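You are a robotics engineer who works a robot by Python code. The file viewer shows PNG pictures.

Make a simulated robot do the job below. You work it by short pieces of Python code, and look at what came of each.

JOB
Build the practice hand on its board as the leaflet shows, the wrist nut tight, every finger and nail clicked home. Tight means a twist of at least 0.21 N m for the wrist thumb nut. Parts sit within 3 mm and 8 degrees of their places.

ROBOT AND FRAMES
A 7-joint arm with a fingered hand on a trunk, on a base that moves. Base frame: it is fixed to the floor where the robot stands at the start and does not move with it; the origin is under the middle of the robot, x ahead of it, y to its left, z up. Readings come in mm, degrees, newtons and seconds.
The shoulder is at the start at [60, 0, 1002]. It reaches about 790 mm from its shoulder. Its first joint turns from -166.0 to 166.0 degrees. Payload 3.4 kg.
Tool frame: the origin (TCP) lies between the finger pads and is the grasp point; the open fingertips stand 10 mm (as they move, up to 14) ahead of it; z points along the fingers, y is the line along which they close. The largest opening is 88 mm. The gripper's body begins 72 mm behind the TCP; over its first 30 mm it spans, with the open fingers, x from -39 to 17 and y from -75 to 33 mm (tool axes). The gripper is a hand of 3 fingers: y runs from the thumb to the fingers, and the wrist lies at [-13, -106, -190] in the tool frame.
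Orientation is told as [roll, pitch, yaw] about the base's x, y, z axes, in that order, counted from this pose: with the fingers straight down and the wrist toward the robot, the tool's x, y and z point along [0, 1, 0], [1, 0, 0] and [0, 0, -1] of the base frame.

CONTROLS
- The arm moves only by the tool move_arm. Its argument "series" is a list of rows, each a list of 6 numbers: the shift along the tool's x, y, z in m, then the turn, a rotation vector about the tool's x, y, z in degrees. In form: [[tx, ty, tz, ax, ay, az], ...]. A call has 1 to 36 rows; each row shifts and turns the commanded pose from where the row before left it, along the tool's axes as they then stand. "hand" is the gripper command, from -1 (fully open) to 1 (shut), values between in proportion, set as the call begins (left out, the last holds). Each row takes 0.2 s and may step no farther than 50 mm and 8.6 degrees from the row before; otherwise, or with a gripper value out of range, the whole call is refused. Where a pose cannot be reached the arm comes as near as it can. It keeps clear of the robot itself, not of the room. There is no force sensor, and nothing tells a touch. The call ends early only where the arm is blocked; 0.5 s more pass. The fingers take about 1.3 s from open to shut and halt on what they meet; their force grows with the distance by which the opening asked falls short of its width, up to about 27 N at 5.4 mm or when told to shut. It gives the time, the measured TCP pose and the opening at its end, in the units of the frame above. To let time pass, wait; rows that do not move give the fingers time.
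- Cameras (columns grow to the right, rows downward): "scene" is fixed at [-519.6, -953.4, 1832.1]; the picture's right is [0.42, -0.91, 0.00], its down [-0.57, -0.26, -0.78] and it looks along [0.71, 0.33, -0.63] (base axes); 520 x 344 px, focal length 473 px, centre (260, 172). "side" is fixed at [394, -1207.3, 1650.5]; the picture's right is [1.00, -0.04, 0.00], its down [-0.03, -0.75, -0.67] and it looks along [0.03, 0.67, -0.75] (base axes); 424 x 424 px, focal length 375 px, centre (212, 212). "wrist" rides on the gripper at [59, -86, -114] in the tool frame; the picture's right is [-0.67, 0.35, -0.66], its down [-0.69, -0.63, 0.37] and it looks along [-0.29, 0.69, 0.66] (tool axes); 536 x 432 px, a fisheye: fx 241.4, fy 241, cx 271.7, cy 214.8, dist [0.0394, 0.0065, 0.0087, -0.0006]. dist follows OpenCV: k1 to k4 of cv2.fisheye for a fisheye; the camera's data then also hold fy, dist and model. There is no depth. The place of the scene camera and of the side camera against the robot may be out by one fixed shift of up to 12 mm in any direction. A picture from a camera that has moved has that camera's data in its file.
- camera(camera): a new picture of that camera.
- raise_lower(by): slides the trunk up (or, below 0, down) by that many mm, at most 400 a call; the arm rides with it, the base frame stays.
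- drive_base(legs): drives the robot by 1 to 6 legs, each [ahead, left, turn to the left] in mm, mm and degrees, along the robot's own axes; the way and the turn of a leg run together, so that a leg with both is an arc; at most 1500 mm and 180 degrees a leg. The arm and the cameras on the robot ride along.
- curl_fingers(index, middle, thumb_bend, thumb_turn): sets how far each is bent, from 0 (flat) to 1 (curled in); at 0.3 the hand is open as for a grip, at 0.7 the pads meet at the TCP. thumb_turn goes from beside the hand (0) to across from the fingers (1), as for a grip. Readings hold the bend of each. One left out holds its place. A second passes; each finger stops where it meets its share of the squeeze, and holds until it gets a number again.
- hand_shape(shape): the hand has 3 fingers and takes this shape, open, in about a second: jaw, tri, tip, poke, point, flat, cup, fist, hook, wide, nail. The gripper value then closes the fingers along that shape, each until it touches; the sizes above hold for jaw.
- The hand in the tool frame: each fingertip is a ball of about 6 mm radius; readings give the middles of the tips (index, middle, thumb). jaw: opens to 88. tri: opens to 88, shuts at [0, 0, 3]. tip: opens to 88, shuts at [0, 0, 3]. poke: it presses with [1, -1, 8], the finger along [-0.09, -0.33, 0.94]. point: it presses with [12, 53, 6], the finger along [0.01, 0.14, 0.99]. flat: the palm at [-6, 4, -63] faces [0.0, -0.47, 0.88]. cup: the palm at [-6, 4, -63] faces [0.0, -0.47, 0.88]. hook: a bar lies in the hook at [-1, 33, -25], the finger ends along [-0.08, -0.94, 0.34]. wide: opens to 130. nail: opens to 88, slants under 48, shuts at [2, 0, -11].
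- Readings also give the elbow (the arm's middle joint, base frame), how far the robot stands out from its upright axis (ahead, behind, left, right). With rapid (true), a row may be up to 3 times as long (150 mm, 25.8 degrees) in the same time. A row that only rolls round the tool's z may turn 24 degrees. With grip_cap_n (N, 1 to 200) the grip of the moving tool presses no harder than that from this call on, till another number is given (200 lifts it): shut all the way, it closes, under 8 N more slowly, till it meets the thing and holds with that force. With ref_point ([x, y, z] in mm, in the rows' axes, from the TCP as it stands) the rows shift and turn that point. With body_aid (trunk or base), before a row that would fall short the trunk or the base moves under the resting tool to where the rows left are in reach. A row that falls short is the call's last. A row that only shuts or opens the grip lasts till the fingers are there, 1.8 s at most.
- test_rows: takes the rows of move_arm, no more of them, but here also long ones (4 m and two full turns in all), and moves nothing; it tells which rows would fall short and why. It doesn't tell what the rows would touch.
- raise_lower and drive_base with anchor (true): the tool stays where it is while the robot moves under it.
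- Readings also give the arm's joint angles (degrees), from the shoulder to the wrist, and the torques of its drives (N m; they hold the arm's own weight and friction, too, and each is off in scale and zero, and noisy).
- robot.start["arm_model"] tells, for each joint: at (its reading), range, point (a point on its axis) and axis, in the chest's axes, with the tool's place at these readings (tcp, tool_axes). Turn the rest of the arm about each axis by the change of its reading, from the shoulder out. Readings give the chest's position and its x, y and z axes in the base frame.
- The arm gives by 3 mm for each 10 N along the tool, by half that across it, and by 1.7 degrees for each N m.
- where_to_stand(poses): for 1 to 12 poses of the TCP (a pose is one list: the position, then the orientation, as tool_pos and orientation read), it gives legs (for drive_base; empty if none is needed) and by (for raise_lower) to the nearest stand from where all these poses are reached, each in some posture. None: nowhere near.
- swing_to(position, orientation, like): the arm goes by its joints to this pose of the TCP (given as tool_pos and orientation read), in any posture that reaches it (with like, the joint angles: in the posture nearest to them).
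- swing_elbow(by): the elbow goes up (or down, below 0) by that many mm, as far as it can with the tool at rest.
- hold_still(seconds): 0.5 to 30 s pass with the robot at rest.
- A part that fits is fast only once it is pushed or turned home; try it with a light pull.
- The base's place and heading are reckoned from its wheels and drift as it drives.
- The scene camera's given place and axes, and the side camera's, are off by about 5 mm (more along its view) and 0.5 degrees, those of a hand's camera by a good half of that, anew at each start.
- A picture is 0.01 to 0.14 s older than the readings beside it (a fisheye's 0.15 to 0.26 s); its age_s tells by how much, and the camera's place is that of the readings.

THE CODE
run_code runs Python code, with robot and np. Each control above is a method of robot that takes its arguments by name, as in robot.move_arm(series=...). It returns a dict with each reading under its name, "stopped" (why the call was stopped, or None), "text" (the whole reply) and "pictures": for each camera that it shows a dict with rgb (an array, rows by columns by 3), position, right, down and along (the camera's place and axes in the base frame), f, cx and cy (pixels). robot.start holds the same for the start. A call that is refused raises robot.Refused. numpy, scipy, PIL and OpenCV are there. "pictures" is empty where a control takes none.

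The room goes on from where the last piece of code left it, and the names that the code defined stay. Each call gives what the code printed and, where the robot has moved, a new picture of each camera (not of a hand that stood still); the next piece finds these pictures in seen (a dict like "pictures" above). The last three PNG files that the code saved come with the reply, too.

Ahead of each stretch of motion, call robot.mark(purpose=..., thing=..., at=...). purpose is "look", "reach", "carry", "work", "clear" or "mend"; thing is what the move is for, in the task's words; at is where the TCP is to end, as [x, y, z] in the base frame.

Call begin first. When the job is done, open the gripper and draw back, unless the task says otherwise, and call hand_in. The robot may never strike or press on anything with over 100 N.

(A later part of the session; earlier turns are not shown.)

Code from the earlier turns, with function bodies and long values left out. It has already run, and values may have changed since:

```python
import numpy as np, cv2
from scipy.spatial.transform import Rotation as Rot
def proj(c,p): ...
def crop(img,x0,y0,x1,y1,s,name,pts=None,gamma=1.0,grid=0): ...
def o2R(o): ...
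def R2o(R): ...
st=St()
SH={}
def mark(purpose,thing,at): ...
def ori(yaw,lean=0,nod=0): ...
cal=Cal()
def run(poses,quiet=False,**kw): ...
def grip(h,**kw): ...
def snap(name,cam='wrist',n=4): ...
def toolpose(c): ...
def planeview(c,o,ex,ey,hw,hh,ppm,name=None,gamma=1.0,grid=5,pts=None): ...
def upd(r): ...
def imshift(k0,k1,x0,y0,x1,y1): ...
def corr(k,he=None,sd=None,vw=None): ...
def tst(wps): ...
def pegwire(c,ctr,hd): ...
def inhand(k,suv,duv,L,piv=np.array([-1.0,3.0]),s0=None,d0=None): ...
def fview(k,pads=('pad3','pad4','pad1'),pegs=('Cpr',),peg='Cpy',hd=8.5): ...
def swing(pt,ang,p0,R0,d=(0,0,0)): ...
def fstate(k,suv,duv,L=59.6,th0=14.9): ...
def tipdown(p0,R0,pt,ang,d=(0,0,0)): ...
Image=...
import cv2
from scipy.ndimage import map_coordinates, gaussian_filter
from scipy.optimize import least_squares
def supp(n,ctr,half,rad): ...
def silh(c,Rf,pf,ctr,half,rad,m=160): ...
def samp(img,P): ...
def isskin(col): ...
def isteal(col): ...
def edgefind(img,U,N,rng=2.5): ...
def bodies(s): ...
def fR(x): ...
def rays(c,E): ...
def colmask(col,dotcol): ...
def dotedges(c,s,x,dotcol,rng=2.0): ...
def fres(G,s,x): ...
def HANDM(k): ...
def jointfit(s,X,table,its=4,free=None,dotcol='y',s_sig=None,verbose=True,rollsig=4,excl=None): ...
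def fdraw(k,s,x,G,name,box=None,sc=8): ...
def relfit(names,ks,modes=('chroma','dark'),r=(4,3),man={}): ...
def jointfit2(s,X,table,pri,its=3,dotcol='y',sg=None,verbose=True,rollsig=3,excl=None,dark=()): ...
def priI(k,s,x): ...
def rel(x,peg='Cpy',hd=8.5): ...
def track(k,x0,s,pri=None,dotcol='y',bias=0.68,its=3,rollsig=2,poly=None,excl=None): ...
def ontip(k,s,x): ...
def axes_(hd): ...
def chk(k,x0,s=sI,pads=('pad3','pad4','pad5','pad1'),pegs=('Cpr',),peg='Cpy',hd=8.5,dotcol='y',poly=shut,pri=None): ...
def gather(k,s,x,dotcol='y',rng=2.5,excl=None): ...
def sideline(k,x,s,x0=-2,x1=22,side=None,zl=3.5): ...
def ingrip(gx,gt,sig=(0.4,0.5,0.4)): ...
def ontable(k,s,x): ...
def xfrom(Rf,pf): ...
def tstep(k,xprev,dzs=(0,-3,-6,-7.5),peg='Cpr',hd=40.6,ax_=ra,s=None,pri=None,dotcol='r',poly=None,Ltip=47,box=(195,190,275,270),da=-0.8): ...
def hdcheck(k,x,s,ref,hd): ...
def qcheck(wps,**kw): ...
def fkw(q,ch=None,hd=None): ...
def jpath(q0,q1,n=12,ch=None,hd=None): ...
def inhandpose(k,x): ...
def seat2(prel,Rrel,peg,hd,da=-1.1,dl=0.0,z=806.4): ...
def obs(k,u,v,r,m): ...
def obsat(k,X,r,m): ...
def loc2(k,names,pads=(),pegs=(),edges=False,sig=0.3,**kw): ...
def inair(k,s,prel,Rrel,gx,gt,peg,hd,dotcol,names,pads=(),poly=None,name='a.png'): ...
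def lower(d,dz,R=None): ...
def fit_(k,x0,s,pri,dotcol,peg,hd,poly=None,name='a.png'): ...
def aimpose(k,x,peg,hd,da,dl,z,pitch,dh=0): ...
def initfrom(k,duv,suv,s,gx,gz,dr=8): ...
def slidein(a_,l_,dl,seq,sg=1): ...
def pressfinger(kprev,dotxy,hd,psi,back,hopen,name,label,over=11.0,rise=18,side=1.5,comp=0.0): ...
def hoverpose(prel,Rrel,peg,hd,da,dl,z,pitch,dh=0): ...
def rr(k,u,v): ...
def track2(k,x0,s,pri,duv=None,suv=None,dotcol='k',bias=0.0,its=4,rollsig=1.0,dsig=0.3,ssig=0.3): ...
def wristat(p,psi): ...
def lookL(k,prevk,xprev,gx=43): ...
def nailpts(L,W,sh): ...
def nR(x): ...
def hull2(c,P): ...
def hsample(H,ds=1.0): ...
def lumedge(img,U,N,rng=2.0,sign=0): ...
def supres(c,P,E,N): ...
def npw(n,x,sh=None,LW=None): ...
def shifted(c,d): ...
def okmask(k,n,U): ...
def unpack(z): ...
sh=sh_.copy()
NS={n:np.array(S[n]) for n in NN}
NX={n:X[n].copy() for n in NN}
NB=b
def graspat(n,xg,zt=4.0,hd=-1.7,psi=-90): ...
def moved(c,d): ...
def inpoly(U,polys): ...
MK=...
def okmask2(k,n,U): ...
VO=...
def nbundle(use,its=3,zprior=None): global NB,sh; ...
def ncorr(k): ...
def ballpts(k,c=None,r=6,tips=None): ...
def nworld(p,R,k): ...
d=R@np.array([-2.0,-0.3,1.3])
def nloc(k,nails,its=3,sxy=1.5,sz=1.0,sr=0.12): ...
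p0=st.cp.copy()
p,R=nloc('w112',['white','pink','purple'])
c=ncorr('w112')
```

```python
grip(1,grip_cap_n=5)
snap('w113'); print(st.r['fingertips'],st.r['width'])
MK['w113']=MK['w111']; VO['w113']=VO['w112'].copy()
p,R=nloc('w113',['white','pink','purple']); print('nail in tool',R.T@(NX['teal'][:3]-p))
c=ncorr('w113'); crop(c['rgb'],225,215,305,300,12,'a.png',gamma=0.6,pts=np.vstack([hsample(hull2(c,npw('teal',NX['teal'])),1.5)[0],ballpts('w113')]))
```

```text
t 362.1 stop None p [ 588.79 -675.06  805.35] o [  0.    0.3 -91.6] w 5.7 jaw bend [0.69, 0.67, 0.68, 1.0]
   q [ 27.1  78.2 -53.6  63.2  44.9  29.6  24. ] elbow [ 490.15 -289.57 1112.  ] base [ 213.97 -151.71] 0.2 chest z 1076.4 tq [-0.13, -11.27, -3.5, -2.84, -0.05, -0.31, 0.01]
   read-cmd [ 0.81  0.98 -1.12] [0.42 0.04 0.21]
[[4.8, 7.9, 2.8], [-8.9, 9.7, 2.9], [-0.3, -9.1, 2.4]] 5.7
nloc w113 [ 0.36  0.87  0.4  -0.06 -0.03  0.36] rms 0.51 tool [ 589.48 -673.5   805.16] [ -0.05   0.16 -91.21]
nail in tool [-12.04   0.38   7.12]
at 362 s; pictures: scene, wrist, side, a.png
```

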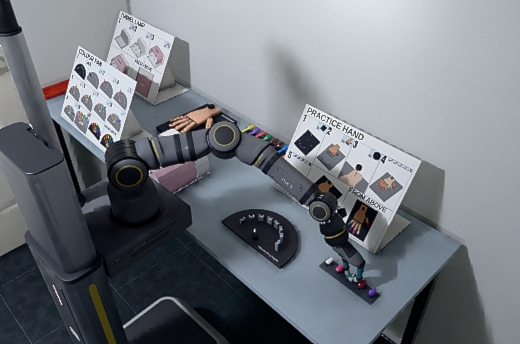

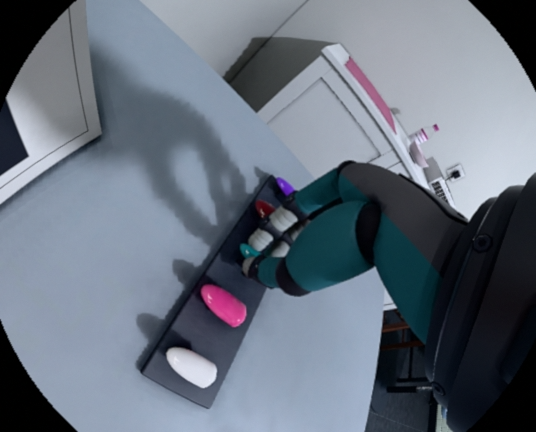

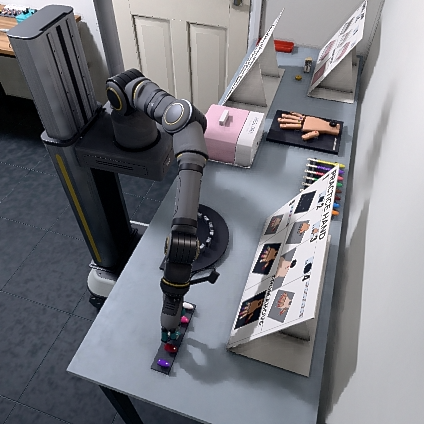

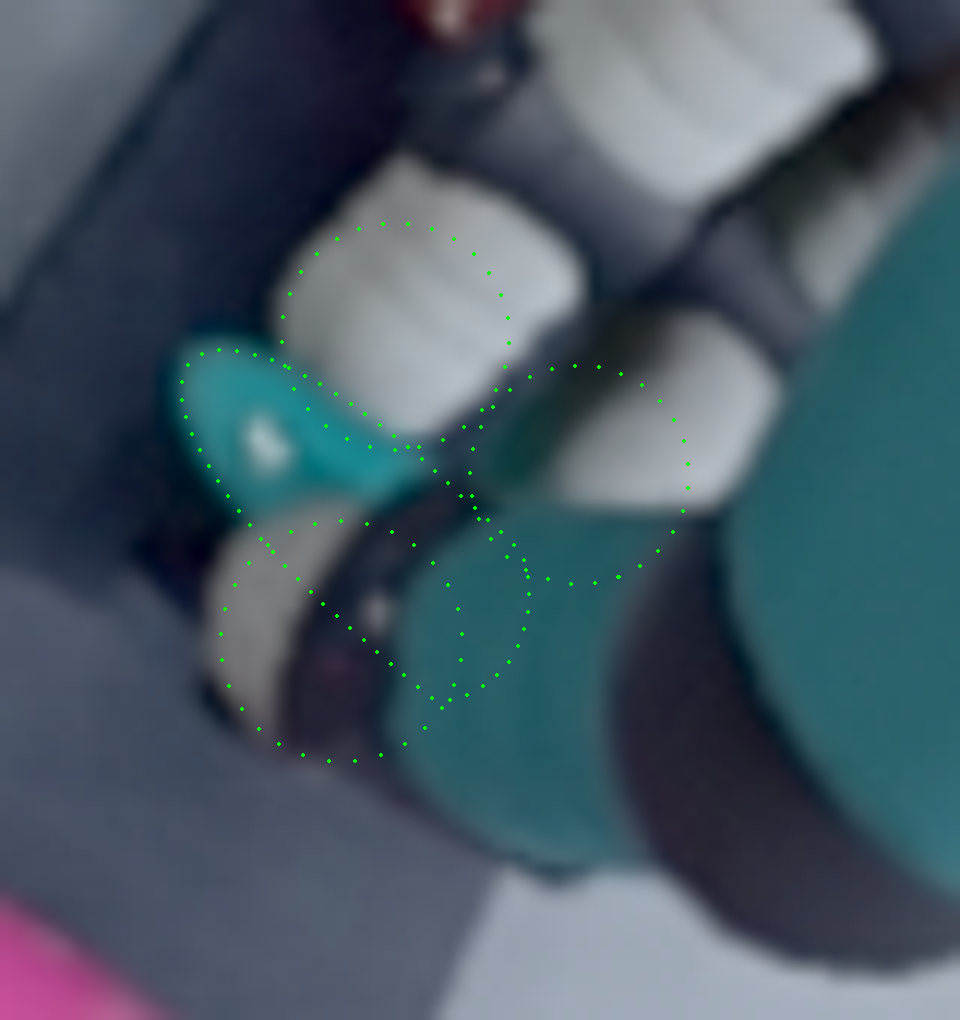

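```python
mark('carry','teal nail',st.cp+[0,0,3])
p0=st.cp.copy(); run([(p0+[0,0,z],st.cR) for z in (1,2.2,3,3)])
snap('w114'); print(st.r['fingertips'],st.r['width'])
upd(robot.hold_still(seconds=3))
snap('w115'); print(st.r['fingertips'],st.r['width'])
for k in('w114','w115'):
    MK[k]=MK['w111']; VO[k]=VO['w113'].copy(); nloc(k,['white','pink','purple'])
print(imshift('w113','w114',238,241,254,255),imshift('w114','w115',238,241,254,255))
ims=[np.array(crop(SH[k]['rgb'],230,225,285,285,9,'a.png',gamma=0.6,grid=10) or Image.open('a.png')) for k in('w113','w114','w115')]
Image.fromarray(np.hstack(ims)).save('a.png')
```

```text
t 363.0 stop None p [ 588.05 -675.96  807.05] o [ -0.1   0.3 -91.6] w 5.7 jaw bend [0.69, 0.68, 0.67, 1.0]
   q [ 27.1  77.9 -53.7  63.3  44.8  29.8  23.9] elbow [ 494.18 -292.29 1112.8 ] base [ 213.97 -151.71] 0.2 chest z 1076.4 tq [-0.26, -12.77, -4.16, -3.18, -0.06, -0.52, 0.0]
   read-cmd [ 0.08  0.07 -2.42] [0.43 0.14 0.21]
[[4.9, 8.8, 2.2], [-8.9, 9.7, 2.9], [0.2, -7.5, 1.9]] 5.7
[[4.3, 6.5, 2.9], [-9.3, 7.4, 0.8], [-0.2, -9.3, 2.5]] 4.4
nloc w114 [ 0.71  1.19 -1.31 -0.07 -0.09  0.36] rms 0.48 tool [ 589.38 -673.74  805.95] [ -0.03   0.14 -91.22]
nloc w115 [ 0.77  1.04 -0.01 -0.03 -0.06  0.36] rms 0.56 tool [ 589.44 -673.89  807.16] [ -0.06   0.19 -91.22]
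(array([-0.08,  0.78]), 0.983) (array([-0.11,  0.29]), 0.992)
at 366 s; pictures: scene, wrist, side, a.png
```

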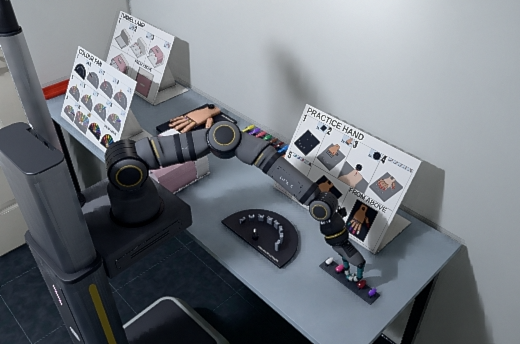

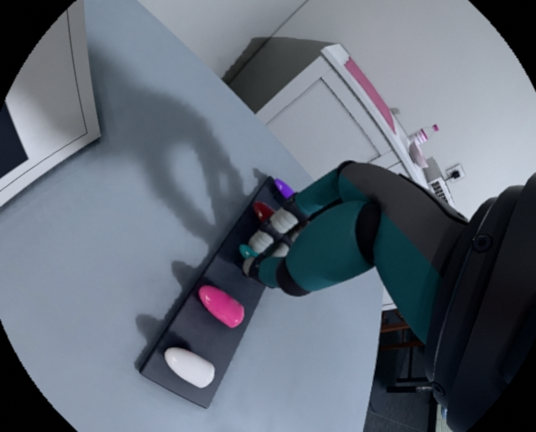

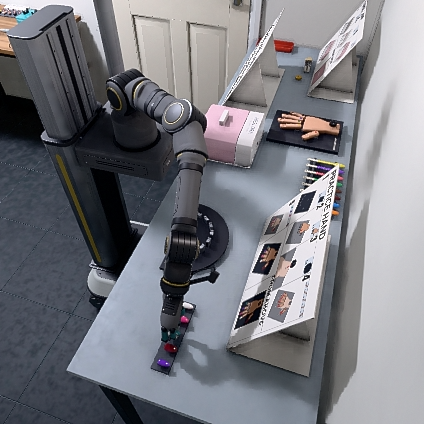

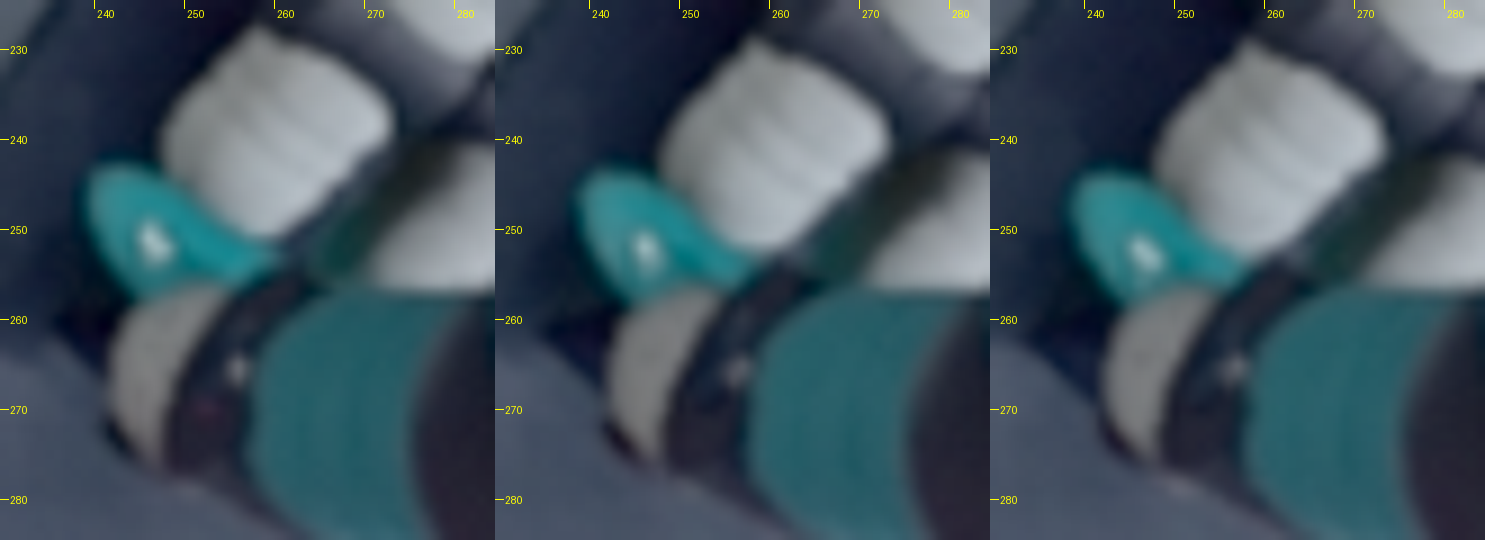

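```python
upd(robot.hold_still(seconds=4))
snap('w116'); print(st.r['fingertips'],st.r['width'])
for a_,b_ in(('w113','w114'),('w114','w115'),('w115','w116')):
    print(a_,b_,'nail',imshift(a_,b_,237,241,247,253),'index',imshift(a_,b_,252,226,275,243),'thumb',imshift(a_,b_,243,260,275,280),'pink',imshift(a_,b_,195,280,250,330))
ims=[]
for k in('w113','w115','w116'):
    crop(SH[k]['rgb'],230,225,285,285,9,'a.png',gamma=0.6,grid=10); ims.append(np.array(Image.open('a.png')))
Image.fromarray(np.hstack(ims)).save('a.png')
```

```text
[[4.5, 7.4, 2.3], [-9.3, 7.4, 0.8], [-0.2, -7.5, 2.4]] 6.0
w113 w114 nail (array([-0.2 ,  0.73]), 0.995) index (array([0.25, 1.5 ]), 0.996) thumb (array([ 0.49, -0.04]), 0.986) pink (array([-0.99,  0.42]), 0.997)
w114 w115 nail (array([-0.23,  0.26]), 0.997) index (array([0.01, 0.27]), 0.997) thumb (array([ 0.16, -0.15]), 0.993) pink (array([-1.13,  0.44]), 0.996)
w115 w116 nail (array([-0.5 ,  0.03]), 0.995) index (array([ 0.54, -0.62]), 0.992) thumb (array([ 0.31, -1.05]), 0.988) pink (array([ 0.11, -0.16]), 0.999)
at 370 s; pictures: scene, wrist, side, a.png
```

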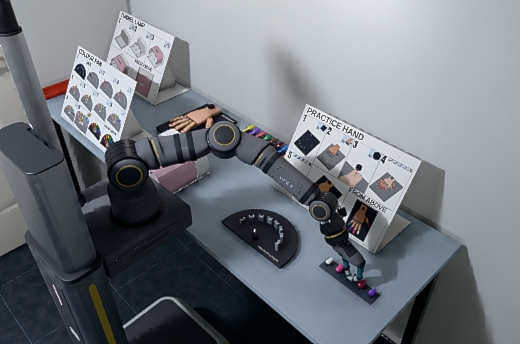

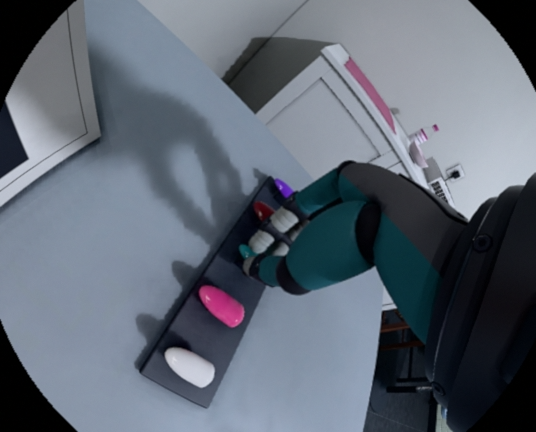

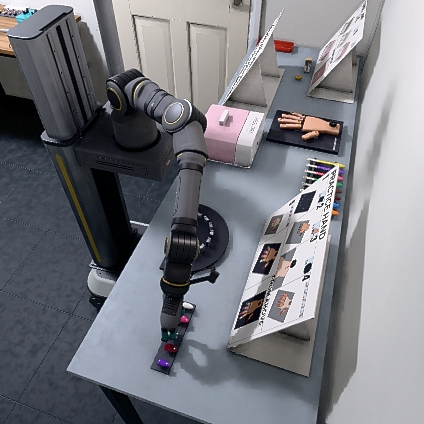

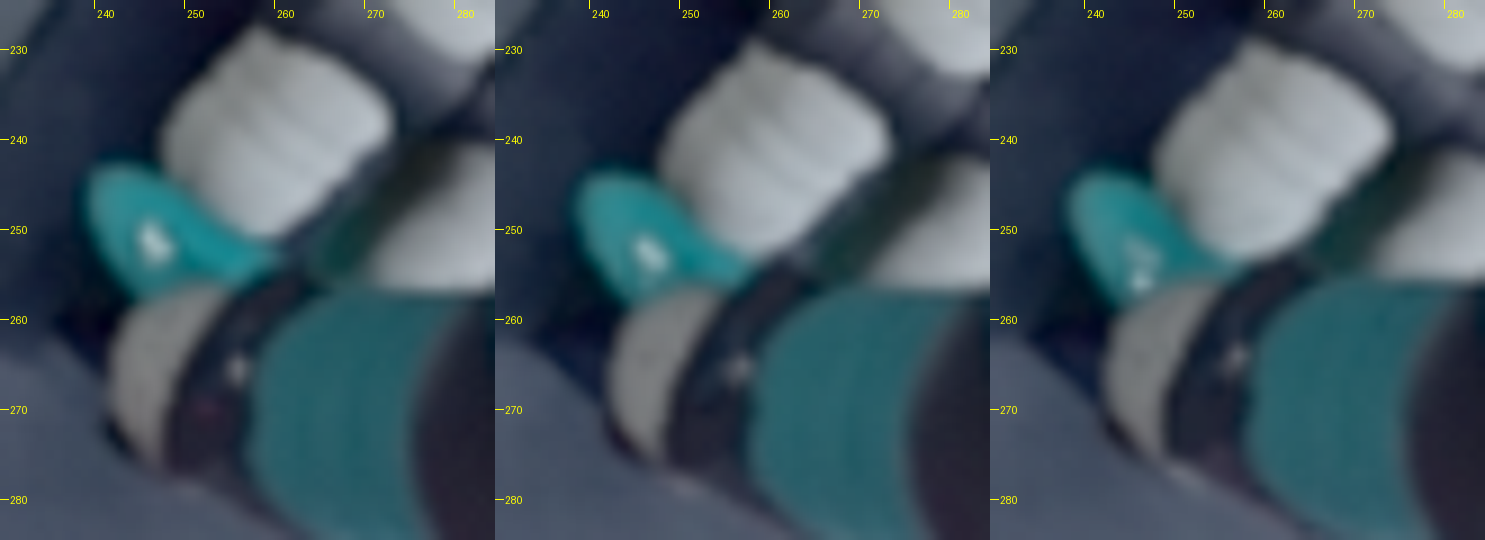

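```python
RX=lambda a: Rot.from_euler('x',a,degrees=True).as_matrix()
p0=st.cp.copy(); R0=st.cR.copy(); R1=R0@RX(-1.8)
mark('mend','teal nail',p0+[0,0,-4.8])
run([(p0+[0,0,-1.2],R0),(p0+[0,0,-1.8],R0)],quiet=True)
run([(p0+[0,0,z],R0@RX(-1.8*f)) for z,f in ((-1.9,0),(-3,0.4),(-4.3,0.8),(-4.8,1),(-4.8,1),(-4.8,1))],hand=1-2*15/88)
k='w117'; snap(k); print(st.r['fingertips'],st.r['width'])
MK[k]=MK['w111']; VO[k]=VO['w112'].copy()
p,R=nloc(k,['white','pink','purple']); print('nail in tool',R.T@(NX['teal'][:3]-p))
c=ncorr(k); crop(c['rgb'],225,215,305,300,12,'a.png',gamma=0.6,pts=np.vstack([hsample(hull2(c,npw('teal',NX['teal'])),1.5)[0],ballpts(k)]))
```

```text
t 372.8 stop None p [ 589.19 -675.87  803.75] o [  0.2  -1.6 -91.6] w 13.7 jaw bend [0.64, 0.63, 0.64, 1.0]
   q [ 26.   78.4 -53.7  65.   45.1  26.7  24.3] elbow [ 495.59 -287.24 1110.4 ] base [ 213.97 -151.71] 0.2 chest z 1076.4 tq [-0.34, -12.37, -4.11, -2.79, -0.03, -0.52, 0.06]
   read-cmd [ 1.21  0.16 -0.92] [  0.23  -2.89 -91.55]
[[4.8, 12.8, 2.9], [-9.4, 12.6, 2.9], [0.2, -15.0, 3.8]] 13.7
nloc w117 [ 0.42  1.52  0.11  0.13 -0.02  0.32] rms 0.54 tool [ 589.05 -674.    802.59] [-1.44 -0.05  0.62]
nail in tool [-11.64  -0.27   4.51]
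at 373 s; pictures: scene, wrist, side, a.png
```

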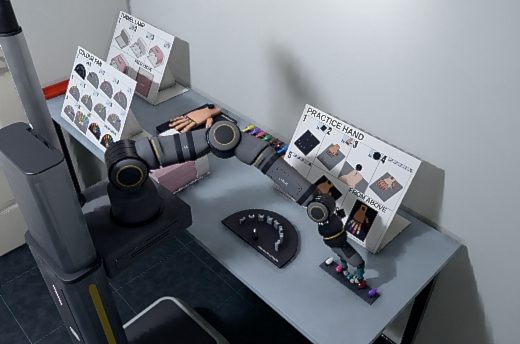

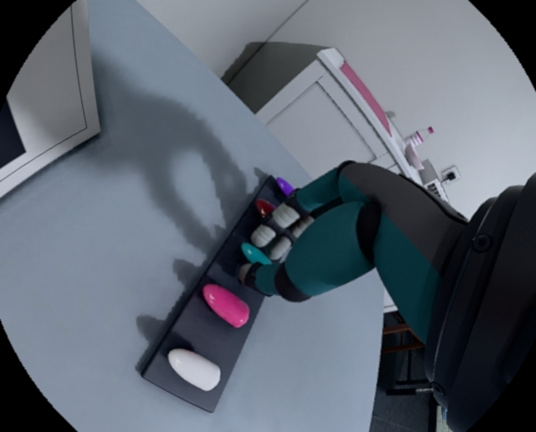

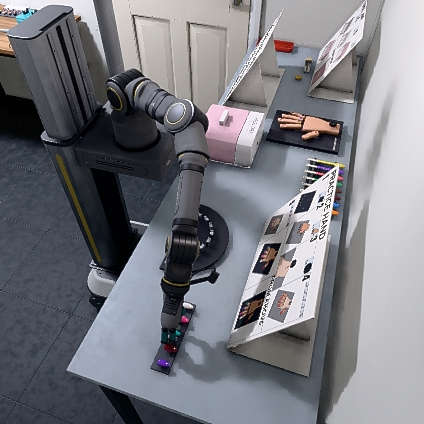

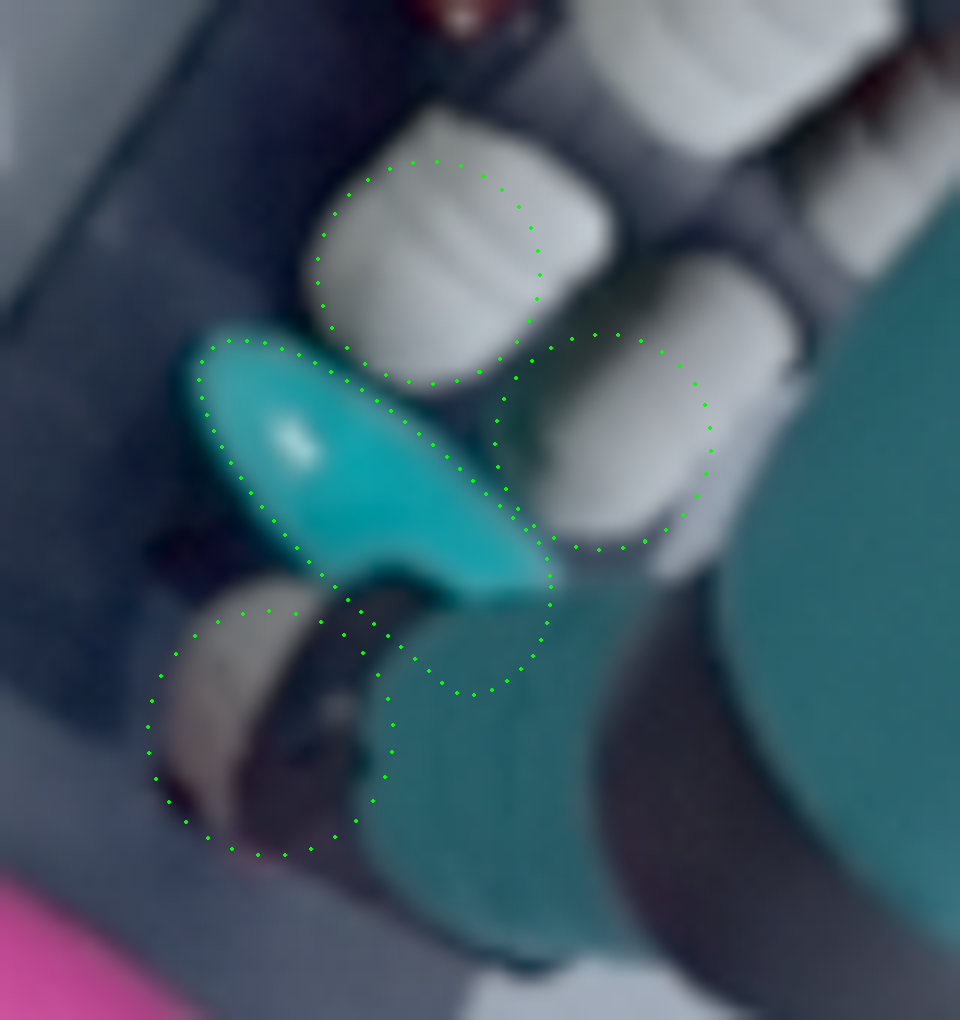

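```python
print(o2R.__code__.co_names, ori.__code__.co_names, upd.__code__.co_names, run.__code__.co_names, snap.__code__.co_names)
R0=np.array([[0,1,0],[1,0,0],[0,0,-1.]]).T
print(ori(0),ori(90),R2o(st.cR),R2o(st.R))
upd(st.r); print(R2o(st.R),st.p,st.cp)
k='w117'; snap(k); p,R=nloc(k,['white','pink','purple']); print('nail in tool',R.T@(NX['teal'][:3]-p))
# names that my helpers read as globals, to keep clear of
import types,dis
used=set()
def walk(co):
    for i in dis.get_instructions(co):
        if i.opname=='LOAD_GLOBAL': used.add(i.argval)
    for c_ in co.co_consts:
        if isinstance(c_,types.CodeType): walk(c_)
for n in ['snap','go','run','path','rows_from','upd','show','corr','_corr0','toolpose','toolcam','proj','ray','onz','tri','locate','loc2','blob','wrench','gbasis','fk','ik','check','clear','drive_to','setstand','basepos','chest','mark','grip','crop','planeview','ori','o2R','R2o','tst','test','to_world','fkpose','fkw','actual','tcam','resync','axes_']:
    walk(globals()[n].__code__)
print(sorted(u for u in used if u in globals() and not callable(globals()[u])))
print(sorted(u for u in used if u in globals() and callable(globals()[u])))
```

```text
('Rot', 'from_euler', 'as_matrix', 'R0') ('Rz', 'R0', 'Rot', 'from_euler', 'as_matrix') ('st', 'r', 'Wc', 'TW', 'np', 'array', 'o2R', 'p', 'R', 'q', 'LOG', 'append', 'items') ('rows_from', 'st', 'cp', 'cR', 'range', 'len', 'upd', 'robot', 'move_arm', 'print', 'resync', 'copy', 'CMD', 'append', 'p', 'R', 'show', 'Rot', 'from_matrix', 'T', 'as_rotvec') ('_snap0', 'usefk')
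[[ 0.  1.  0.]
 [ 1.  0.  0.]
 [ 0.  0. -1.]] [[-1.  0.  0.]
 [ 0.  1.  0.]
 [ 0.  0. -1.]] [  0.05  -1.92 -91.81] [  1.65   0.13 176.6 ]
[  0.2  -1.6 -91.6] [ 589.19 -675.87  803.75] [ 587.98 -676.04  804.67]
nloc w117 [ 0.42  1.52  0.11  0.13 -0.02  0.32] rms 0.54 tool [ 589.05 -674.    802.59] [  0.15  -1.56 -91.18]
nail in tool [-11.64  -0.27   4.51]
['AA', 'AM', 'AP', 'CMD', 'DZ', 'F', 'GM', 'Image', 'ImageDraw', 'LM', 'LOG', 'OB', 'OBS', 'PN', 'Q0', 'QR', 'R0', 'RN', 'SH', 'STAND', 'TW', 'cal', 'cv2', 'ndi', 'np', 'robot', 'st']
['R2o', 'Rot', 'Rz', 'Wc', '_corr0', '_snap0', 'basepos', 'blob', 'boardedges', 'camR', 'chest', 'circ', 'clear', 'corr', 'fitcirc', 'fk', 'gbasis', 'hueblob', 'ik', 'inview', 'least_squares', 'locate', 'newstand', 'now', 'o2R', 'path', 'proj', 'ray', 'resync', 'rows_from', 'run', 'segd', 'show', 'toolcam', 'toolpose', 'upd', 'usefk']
at 373 s; pictures: none, as the robot has not moved
```

```python
SL={'l':[np.array([715.9,283.6,817.6]),-24.3],'r':[cal.X['rsock'].copy(),-11.9],'m':[cal.X['msock'].copy(),-1.6],'i':[cal.X['isock'].copy(),10.6],'t':[cal.X['tsock'].copy(),40.6]}
def slotview(k,s,hw=14,hh=11,ppm=13,gamma=0.8,c=None,pts=None):
    o,hd=SL[s]; a,l=axes_(hd)
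    return np.array(planeview(corr(k) if c is None else c,o,a,l,hw,hh,ppm,None,gamma=gamma,grid=5,pts=pts))
rows=[np.hstack([slotview(k,s) for s in 'lrmi']) for k in ('w107','w108','w105','w102')]
Image.fromarray(np.vstack(rows)).save('a.png')
for k in ('w107','w108','w105','w102'): print(k,corr(k)['position'])
```

```text
w107 [666.41 212.44 939.08]
w108 [657.47 199.45 976.39]
w105 [621.67 230.42 925.3 ]
w102 [624.49 231.35 932.85]
at 373 s; pictures: a.png
```

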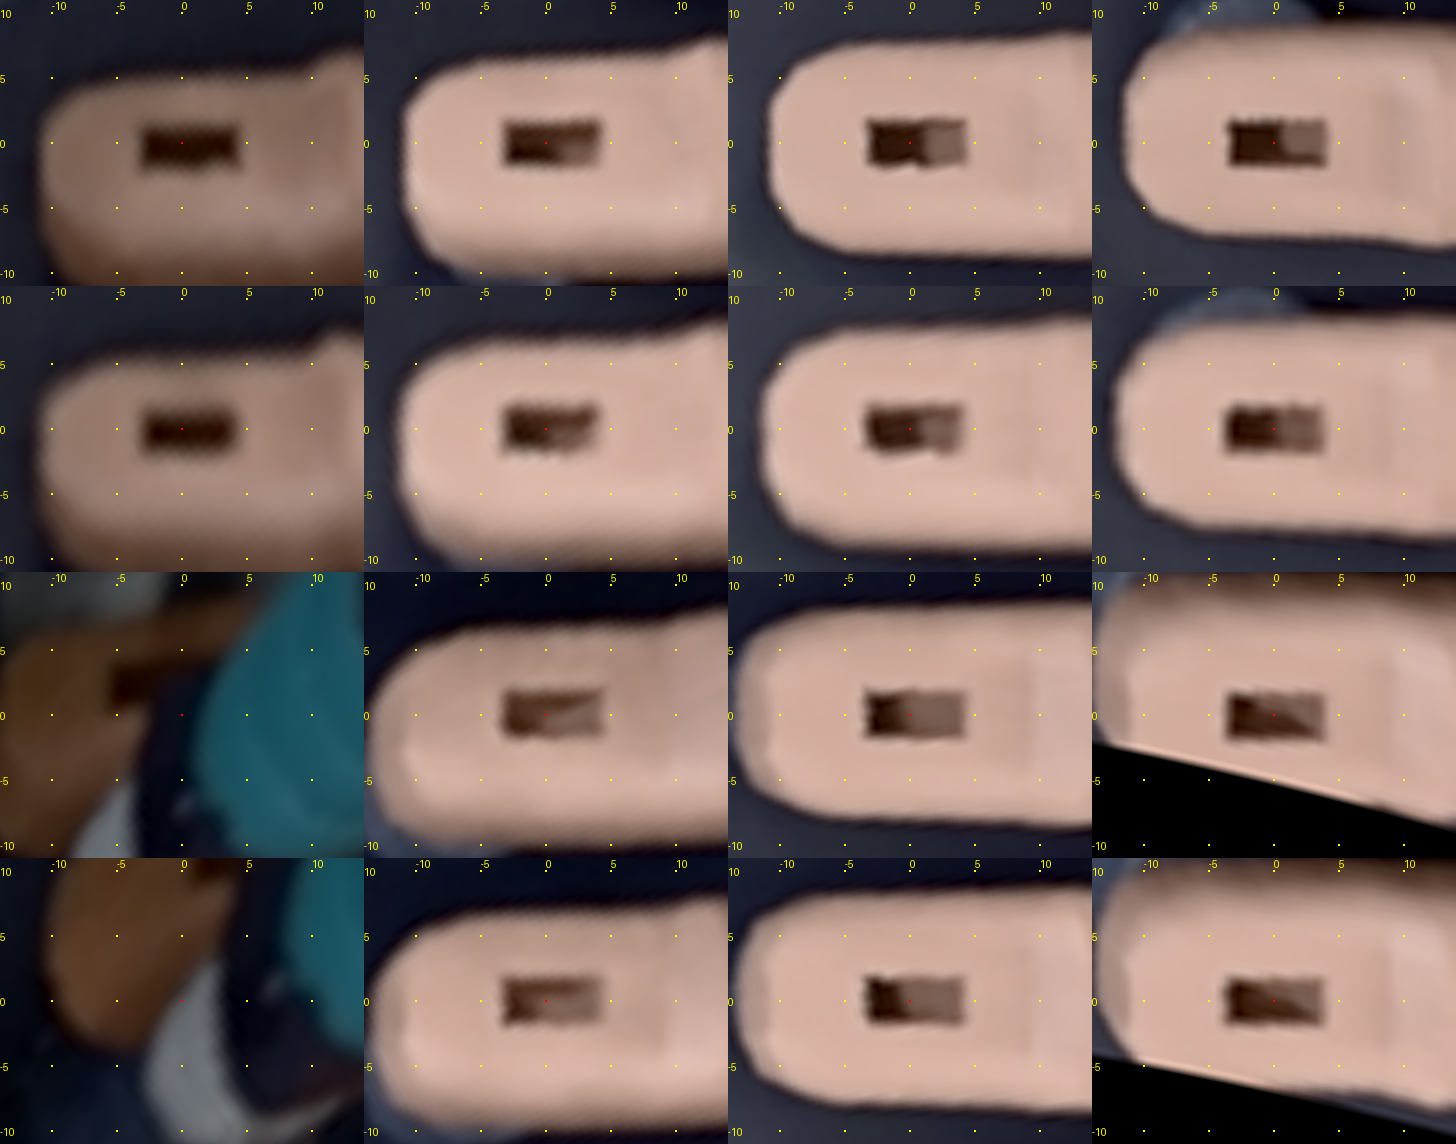

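```python
DT={'l':np.array([756.5,265.5,823.2,3.7]),'r':np.r_[cal.X['rdot'],4.0],'m':np.r_[cal.X['mdot'],4.0],'i':np.r_[cal.X['idot'],4.0],'t':np.r_[cal.X['tdot'],4.0]}
SZ=np.array([3.8,1.8])
def slotpts(o,hd,sz=None):
    sz=SZ if sz is None else sz; a,l=axes_(hd); P=[];Nn=[]
    for sg in(1,-1):
        for t in np.linspace(-2.4,2.4,7): P.append(o+t*a+sg*sz[1]*l); Nn.append(sg*l)
        for t in (-0.6,0,0.6): P.append(o+sg*sz[0]*a+t*l); Nn.append(sg*a)
    return np.array(P),np.array(Nn)
def dotpts(d):
    t=np.linspace(0,2*np.pi,20,endpoint=False); Nn=np.c_[np.cos(t),np.sin(t),0*t]; return d[:3]+d[3]*Nn,Nn
def pxnormal(c,P,Nn):
    U=np.asarray(proj(c,P)); T=np.asarray(proj(c,P+0.1*np.cross([0,0,1],Nn)))-U; T/=np.linalg.norm(T,axis=1)[:,None]
    N=np.c_[T[:,1],-T[:,0]]; s=np.sign(((np.asarray(proj(c,P+0.1*Nn))-U)*N).sum(1)); return U,N*s[:,None]
def feat(f,SL_=None,DT_=None,sz=None):
    return slotpts(*(SL_ or SL)[f[1]],sz) if f[0]=='s' else dotpts((DT_ or DT)[f[1]])
def hgather(c,fs,rng,mask=(),**kw):
    D=[]
    for f in fs:
        P,Nn=feat(f,**kw); U,N=pxnormal(c,P,Nn)
        m=(U[:,1]<428)&(U[:,0]>3)&~inpoly(U,mask)
        E,g,off=lumedge(c['rgb'],U,N,rng,-1); m&=g>6
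        D.append((f,m,E,N,np.minimum(g/20,1)))
    return D
HV={}
def hcorr(k): return moved(corr(k),HV[k])
huse={'w102':['sr','sm','si','dr','dm'],'w104':['sr','sm','si','dr','dm'],'w106':['sr','sm','si','dr','dm'],'w107':['sl','sr','sm','si','dr','dm','dt'],'w108':['sl','sr','sm','si','st','dl','dr','dm','dt']}
def hbundle(huse,its=3):
    global SZ
    ks=list(huse); CC={k:corr(k) for k in ks}; ff='lrmit'
    def unp(z):
        S_={s:[np.array([z[3+3*i],z[4+3*i],z[0]]),z[5+3*i]] for i,s in enumerate(ff)}
        D_={s:z[18+4*i:22+4*i] for i,s in enumerate(ff)}
        return S_,D_,z[1:3],{k:z[38+6*j:44+6*j] for j,k in enumerate(ks)}
    z=np.r_[SL['m'][0][2],SZ,np.concatenate([[*SL[s][0][:2],SL[s][1]] for s in ff]),np.concatenate([DT[s] for s in ff]),np.concatenate([HV.get(k,np.zeros(6)) for k in ks])]; z0=z.copy()
    for it in range(its):
        S_,D_,sz,O=unp(z); G={k:hgather(moved(CC[k],O[k]),huse[k],2.0 if it==0 else 1.2,SL_=S_,DT_=D_,sz=sz) for k in ks}
        def f(z):
            S_,D_,sz,O=unp(z); r=[]
            for k in ks:
                c=moved(CC[k],O[k])
                for ft,m,E,N,w in G[k]:
                    P,_=feat(ft,S_,D_,sz); r.append((((E-np.asarray(proj(c,P)))*N).sum(1)*w/0.3)[m])
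                r.append(O[k]/[0.7,0.7,0.7,0.12,0.12,0.15])
            r.append([(D_[s][2]-823.2)/0.4 for s in ff]); r.append([(S_[s][1]-z0[5+3*i])/0.5 for i,s in enumerate(ff)]); r.append([(z[0]-817.6)/0.5]); r.append([(D_[s][2]-D_['m'][2])/0.15 for s in ff]); r.append((z[18:38]-z0[18:38])/3)
            return np.concatenate(r)
        sol=least_squares(f,z,loss='soft_l1',f_scale=1.5,max_nfev=8); z=sol.x; print(it,np.sqrt(np.mean(sol.fun**2)),z[:3])
    S_,D_,SZ,O=unp(z); SL.update(S_); DT.update(D_); HV.update(O)
hbundle(huse); print(SL,DT,HV,sep='\n')
rows=[np.hstack([slotview(k,s,c=hcorr(k),pts=feat('s'+s)[0],hw=11,hh=8) for s in 'lrmit']) for k in ('w107','w108','w106')]
Image.fromarray(np.vstack(rows)).save('a.png')
```

```text
0 0.48163829350665033 [818.06   3.76   1.77]
1 0.4899642570688797 [818.06   3.76   1.78]
2 0.48976135325029474 [818.06   3.76   1.78]
{'l': [array([716.16, 282.92, 818.06]), np.float64(-24.241577970354847)], 'r': [array([690.85, 257.1 , 818.06]), np.float64(-11.842322043210027)], 'm': [array([679.79, 224.8 , 818.06]), np.float64(-1.55923678451112)], 'i': [array([694.02, 190.29, 818.06]), np.float64(10.731365356992779)], 't': [array([781.78, 146.49, 818.06]), np.float64(40.55025604903621)]}
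{'l': array([756.39, 264.99, 823.14,   3.84]), 'r': array([751.69, 244.56, 823.16,   4.  ]), 'm': array([747.91, 222.98, 823.13,   4.04]), 'i': array([751.05, 200.85, 823.14,   4.  ]), 't': array([815.63, 175.02, 823.16,   3.94])}
{'w102': array([ 0.13,  0.01, -0.13, -0.06,  0.06,  0.02]), 'w104': array([ 0.05,  0.03, -0.08, -0.03, -0.01,  0.07]), 'w106': array([-0.07,  0.02,  0.04, -0.01, -0.01,  0.03]), 'w107': array([-0.15, -0.12,  0.37,  0.08, -0.  , -0.12]), 'w108': array([ 0.03,  0.08, -0.08,  0.  , -0.03, -0.02])}
at 373 s; pictures: a.png
```

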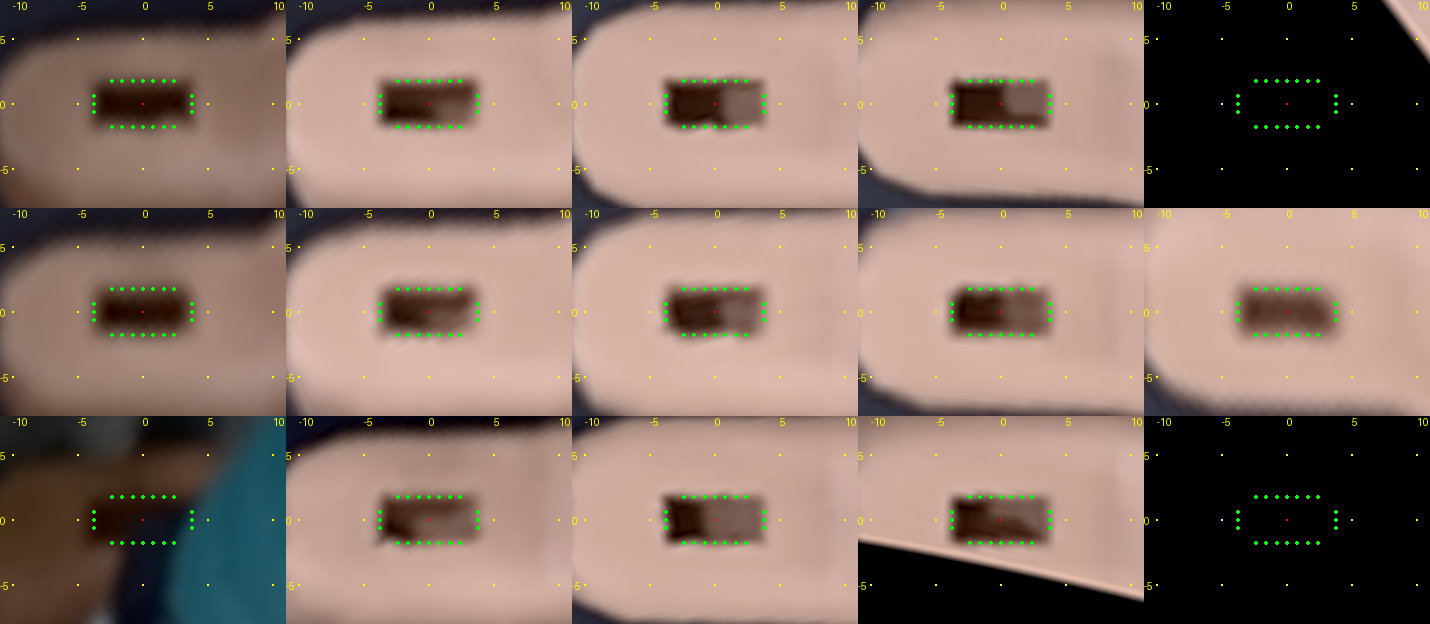

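```python
def hloc(k,fs,mask=(),init=None,its=3,sxy=3,sz=3,sr=0.12,syaw=0.25,rng0=3.0):
    c0=corr(k); d=np.zeros(6) if init is None else np.array(init,float)
    for it in range(its):
        G=hgather(moved(c0,d),fs,rng0 if it==0 else 1.3,mask)
        def f(d):
            c=moved(c0,d); return np.concatenate([(((E-np.asarray(proj(c,feat(ft)[0])))*N).sum(1)*w/0.3)[m] for ft,m,E,N,w in G]+[d/[sxy,sxy,sz,sr,sr,syaw]])
        sol=least_squares(f,d,loss='soft_l1',f_scale=1.5); d=sol.x
    HV[k]=d; p,R=toolpose(hcorr(k)); print('hloc',k,np.round(d,2),'rms',round(np.sqrt(np.mean(sol.fun**2)),2),'tool',p,R2o(R),[int(m.sum()) for _,m,*_r in G]); return p,R
def coledge(img,U,N,rng=2.0):
    im=img.astype(float); Y=im@[0.299,0.587,0.114]; ch=[Y,0.5*(im[...,0]-Y),0.4*(im[...,2]-Y)]
    t=np.arange(-rng-2,rng+2.01,0.25); Q=U[:,None,:]+t[None,:,None]*N[:,None,:]
    pr=np.stack([map_coordinates(a,[Q[...,1],Q[...,0]],order=3,mode='nearest') for a in ch],-1); g=np.linalg.norm(pr[:,:-4]-pr[:,4:],axis=2); tg=t[2:-2]
    g2=np.where((np.abs(tg)<=rng)[None],g,0); i=g2.argmax(1); off=[]
    for a,ii in zip(g,i):
        lo,hi=max(ii-5,0),min(ii+6,len(a)); w=np.maximum(a[lo:hi]-0.6*a[ii],0)+1e-9; off.append((w*tg[lo:hi]).sum()/w.sum())
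    off=np.array(off); return U+off[:,None]*N,g2.max(1),off
def nailin(k,n,ref,mask,sig=(1.5,1.5,0.25,2,2,3),its=3,rng0=2.5,name=None,bias=None,box=(228,222,288,285)):
    """nail's pose in the tool frame; ref=(p,R) in the tool frame; steps: shift, then roll, pitch, yaw about the grip point"""
    c=corr(k); pt,Rt=toolpose(c); B=nailpts(*NS[n],sh); g0=np.array([-ref[0][0],0,1.0]); d=np.zeros(6); bias=NB if bias is None else bias
    def pose(d):
        Rn=ref[1]@Rot.from_rotvec(np.radians(d[3:])).as_matrix(); return ref[0]+ref[1]@g0+d[:3]-Rn@g0,Rn
    def W(d):
        p,R=pose(d); return (B@R.T+p)@Rt.T+pt
    for it in range(its):
        U,N=hsample(hull2(c,W(d)),1.0); m=~inpoly(U,mask); U,N=U[m],N[m]; E,g,off=coledge(c['rgb'],U,N,rng0 if it==0 else 1.3); m=g>6; E,N,w=E[m],N[m],np.minimum(g[m]/25,1)
        sol=least_squares(lambda d: np.r_[(supres(c,W(d),E,N)-bias)*w/0.35,d/np.array(sig)],d,loss='soft_l1',f_scale=1.5); d=sol.x
    print('nailin',k,np.round(d,2),'n',len(E),'rms',round(np.sqrt(np.mean(sol.fun**2)),2))
    if name:
        sc=14; x0,y0,x1,y1=box; im=cv2.resize((255*(c['rgb'][y0:y1,x0:x1]/255.)**0.6).astype(np.uint8),None,fx=sc,fy=sc,interpolation=cv2.INTER_CUBIC)
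        t=lambda p:(int(round((p[0]-x0+0.5)*sc)),int(round((p[1]-y0+0.5)*sc)))
        for p in hsample(hull2(c,W(d)),1.0)[0]: cv2.circle(im,t(p),1,(0,255,0),-1)
        for p in E: cv2.circle(im,t(p),2,(255,0,0),-1)
        Image.fromarray(im).save(name)
    return pose(d)
mark('reach','teal nail',st.cp)
grip(1,grip_cap_n=3)
k='w118'; snap(k); print(st.r['fingertips'],st.r['width'])
MK[k]=MK['w111']; VO[k]=VO['w117'].copy(); p,R=nloc(k,['white','pink','purple'])
refT=(R.T@(NX['teal'][:3]-p),R.T@nR(NX['teal'])); print(refT[0])
THUMB=[[(236,262),(243,257),(252,255.5),(262,253),(272,255),(300,250),(330,320),(262,303),(236,290)]]
nT=nailin(k,'teal',refT,THUMB,name='a.png')
```

```text
t 373.8 stop None p [ 589.03 -675.72  803.65] o [  0.2  -1.6 -91.6] w 5.1 jaw bend [0.67, 0.67, 0.67, 1.0]
   q [ 26.   78.4 -53.7  65.   45.1  26.8  24.3] elbow [ 495.59 -287.24 1110.4 ] base [ 213.97 -151.71] 0.2 chest z 1076.4 tq [-0.28, -12.36, -4.01, -2.9, -0.05, -0.59, 0.01]
   read-cmd [ 1.05  0.32 -1.02] [ 0.32 -0.16  0.21]
[[4.4, 8.9, 3.8], [-9.4, 10.2, 3.2], [0.1, -10.0, 3.5]] 5.1
nloc w118 [ 0.78  1.2   0.25  0.04 -0.08  0.31] rms 0.62 tool [ 589.27 -674.03  802.55] [  0.18  -1.56 -91.22]
[-11.85  -0.28   4.46]
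nailin w118 [-0.36  0.28 -0.    1.3   0.97  1.27] n 37 rms 0.62
at 374 s; pictures: scene, wrist, side, a.png
```

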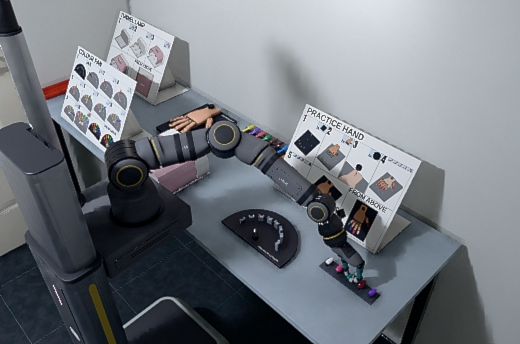

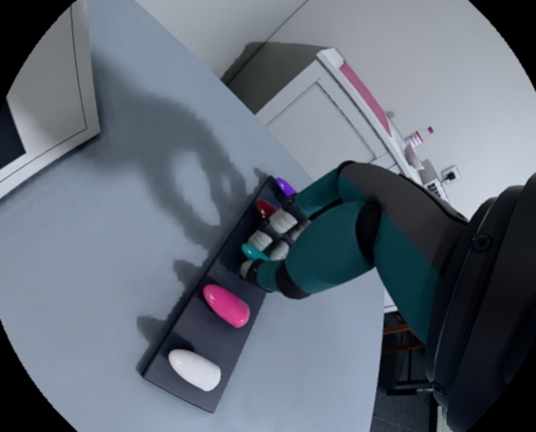

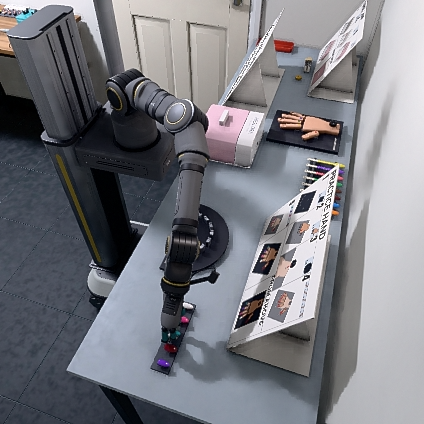

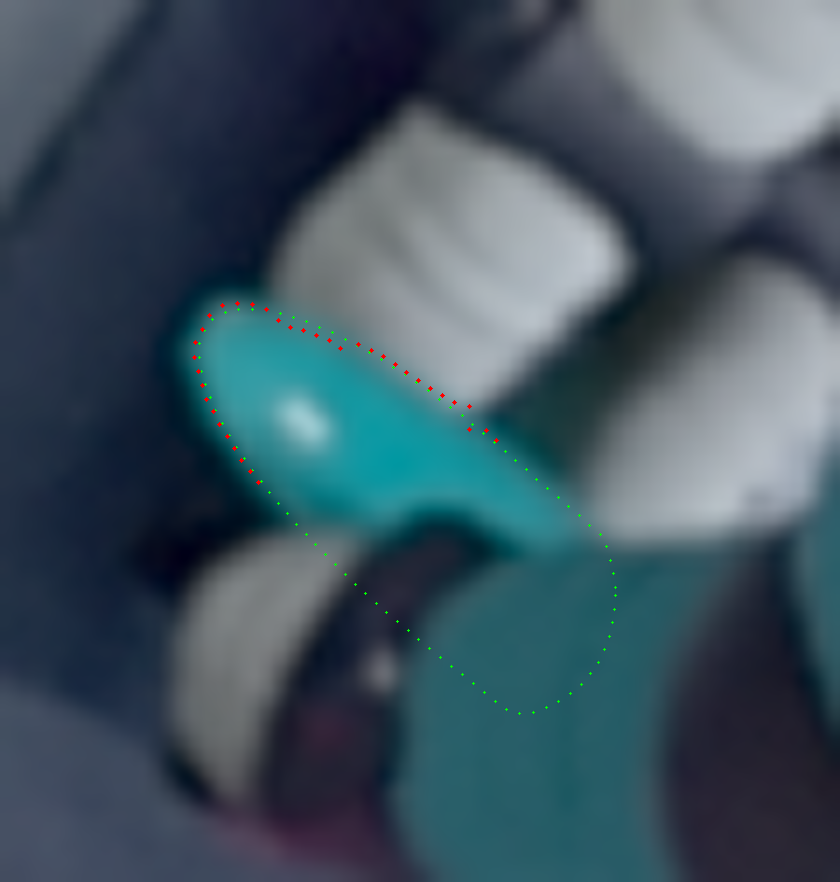

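```python
mark('carry','teal nail',[716,283,834])
pa=st.cp.copy(); run([(pa+[0,0,z],st.cR) for z in (1.5,4.5,10,18,25,27,27)])
k='w119'; snap(k); print(st.r['fingertips'],st.r['width'])
MK[k]=MK['w111']; VO[k]=VO['w118'].copy(); p,R=nloc(k,['white','pink'])
nT=nailin(k,'teal',refT,THUMB,name='a.png')
c=ncorr(k); a,l=axes_(NX['teal'][3])
planeview(c,NX['teal'][:3]+10*a,a,l,20,14,26,'b.png',gamma=0.45,grid=5)
crop(c['rgb'],195,225,285,305,11,'c.png',gamma=0.45,grid=10)
```

```text
t 375.4 stop None p [ 587.54 -675.72  829.05] o [  0.2  -1.6 -91.6] w 5.1 jaw bend [0.67, 0.67, 0.67, 1.0]
   q [ 24.3  76.3 -56.8  66.8  48.1  29.3  21.4] elbow [ 500.49 -278.85 1122.9 ] base [ 213.97 -151.71] 0.2 chest z 1079.8 tq [-0.18, -11.58, -4.19, -2.98, 0.02, -0.52, -0.01]
   read-cmd [-0.44  0.31 -2.62] [ 0.32 -0.16  0.21]
[[4.4, 8.9, 3.8], [-9.1, 9.7, 3.3], [-0.5, -10.9, 3.1]] 5.1
nloc w119 [ 0.09  2.07 -3.97 -0.01 -0.02  0.35] rms 0.53 tool [ 589.33 -673.87  826.77] [  0.17  -1.67 -91.19]
nailin w119 [-0.37  0.76 -0.01  0.77  0.29  0.11] n 38 rms 0.56
at 375 s; pictures: scene, wrist, side, a.png, b.png, c.png
```

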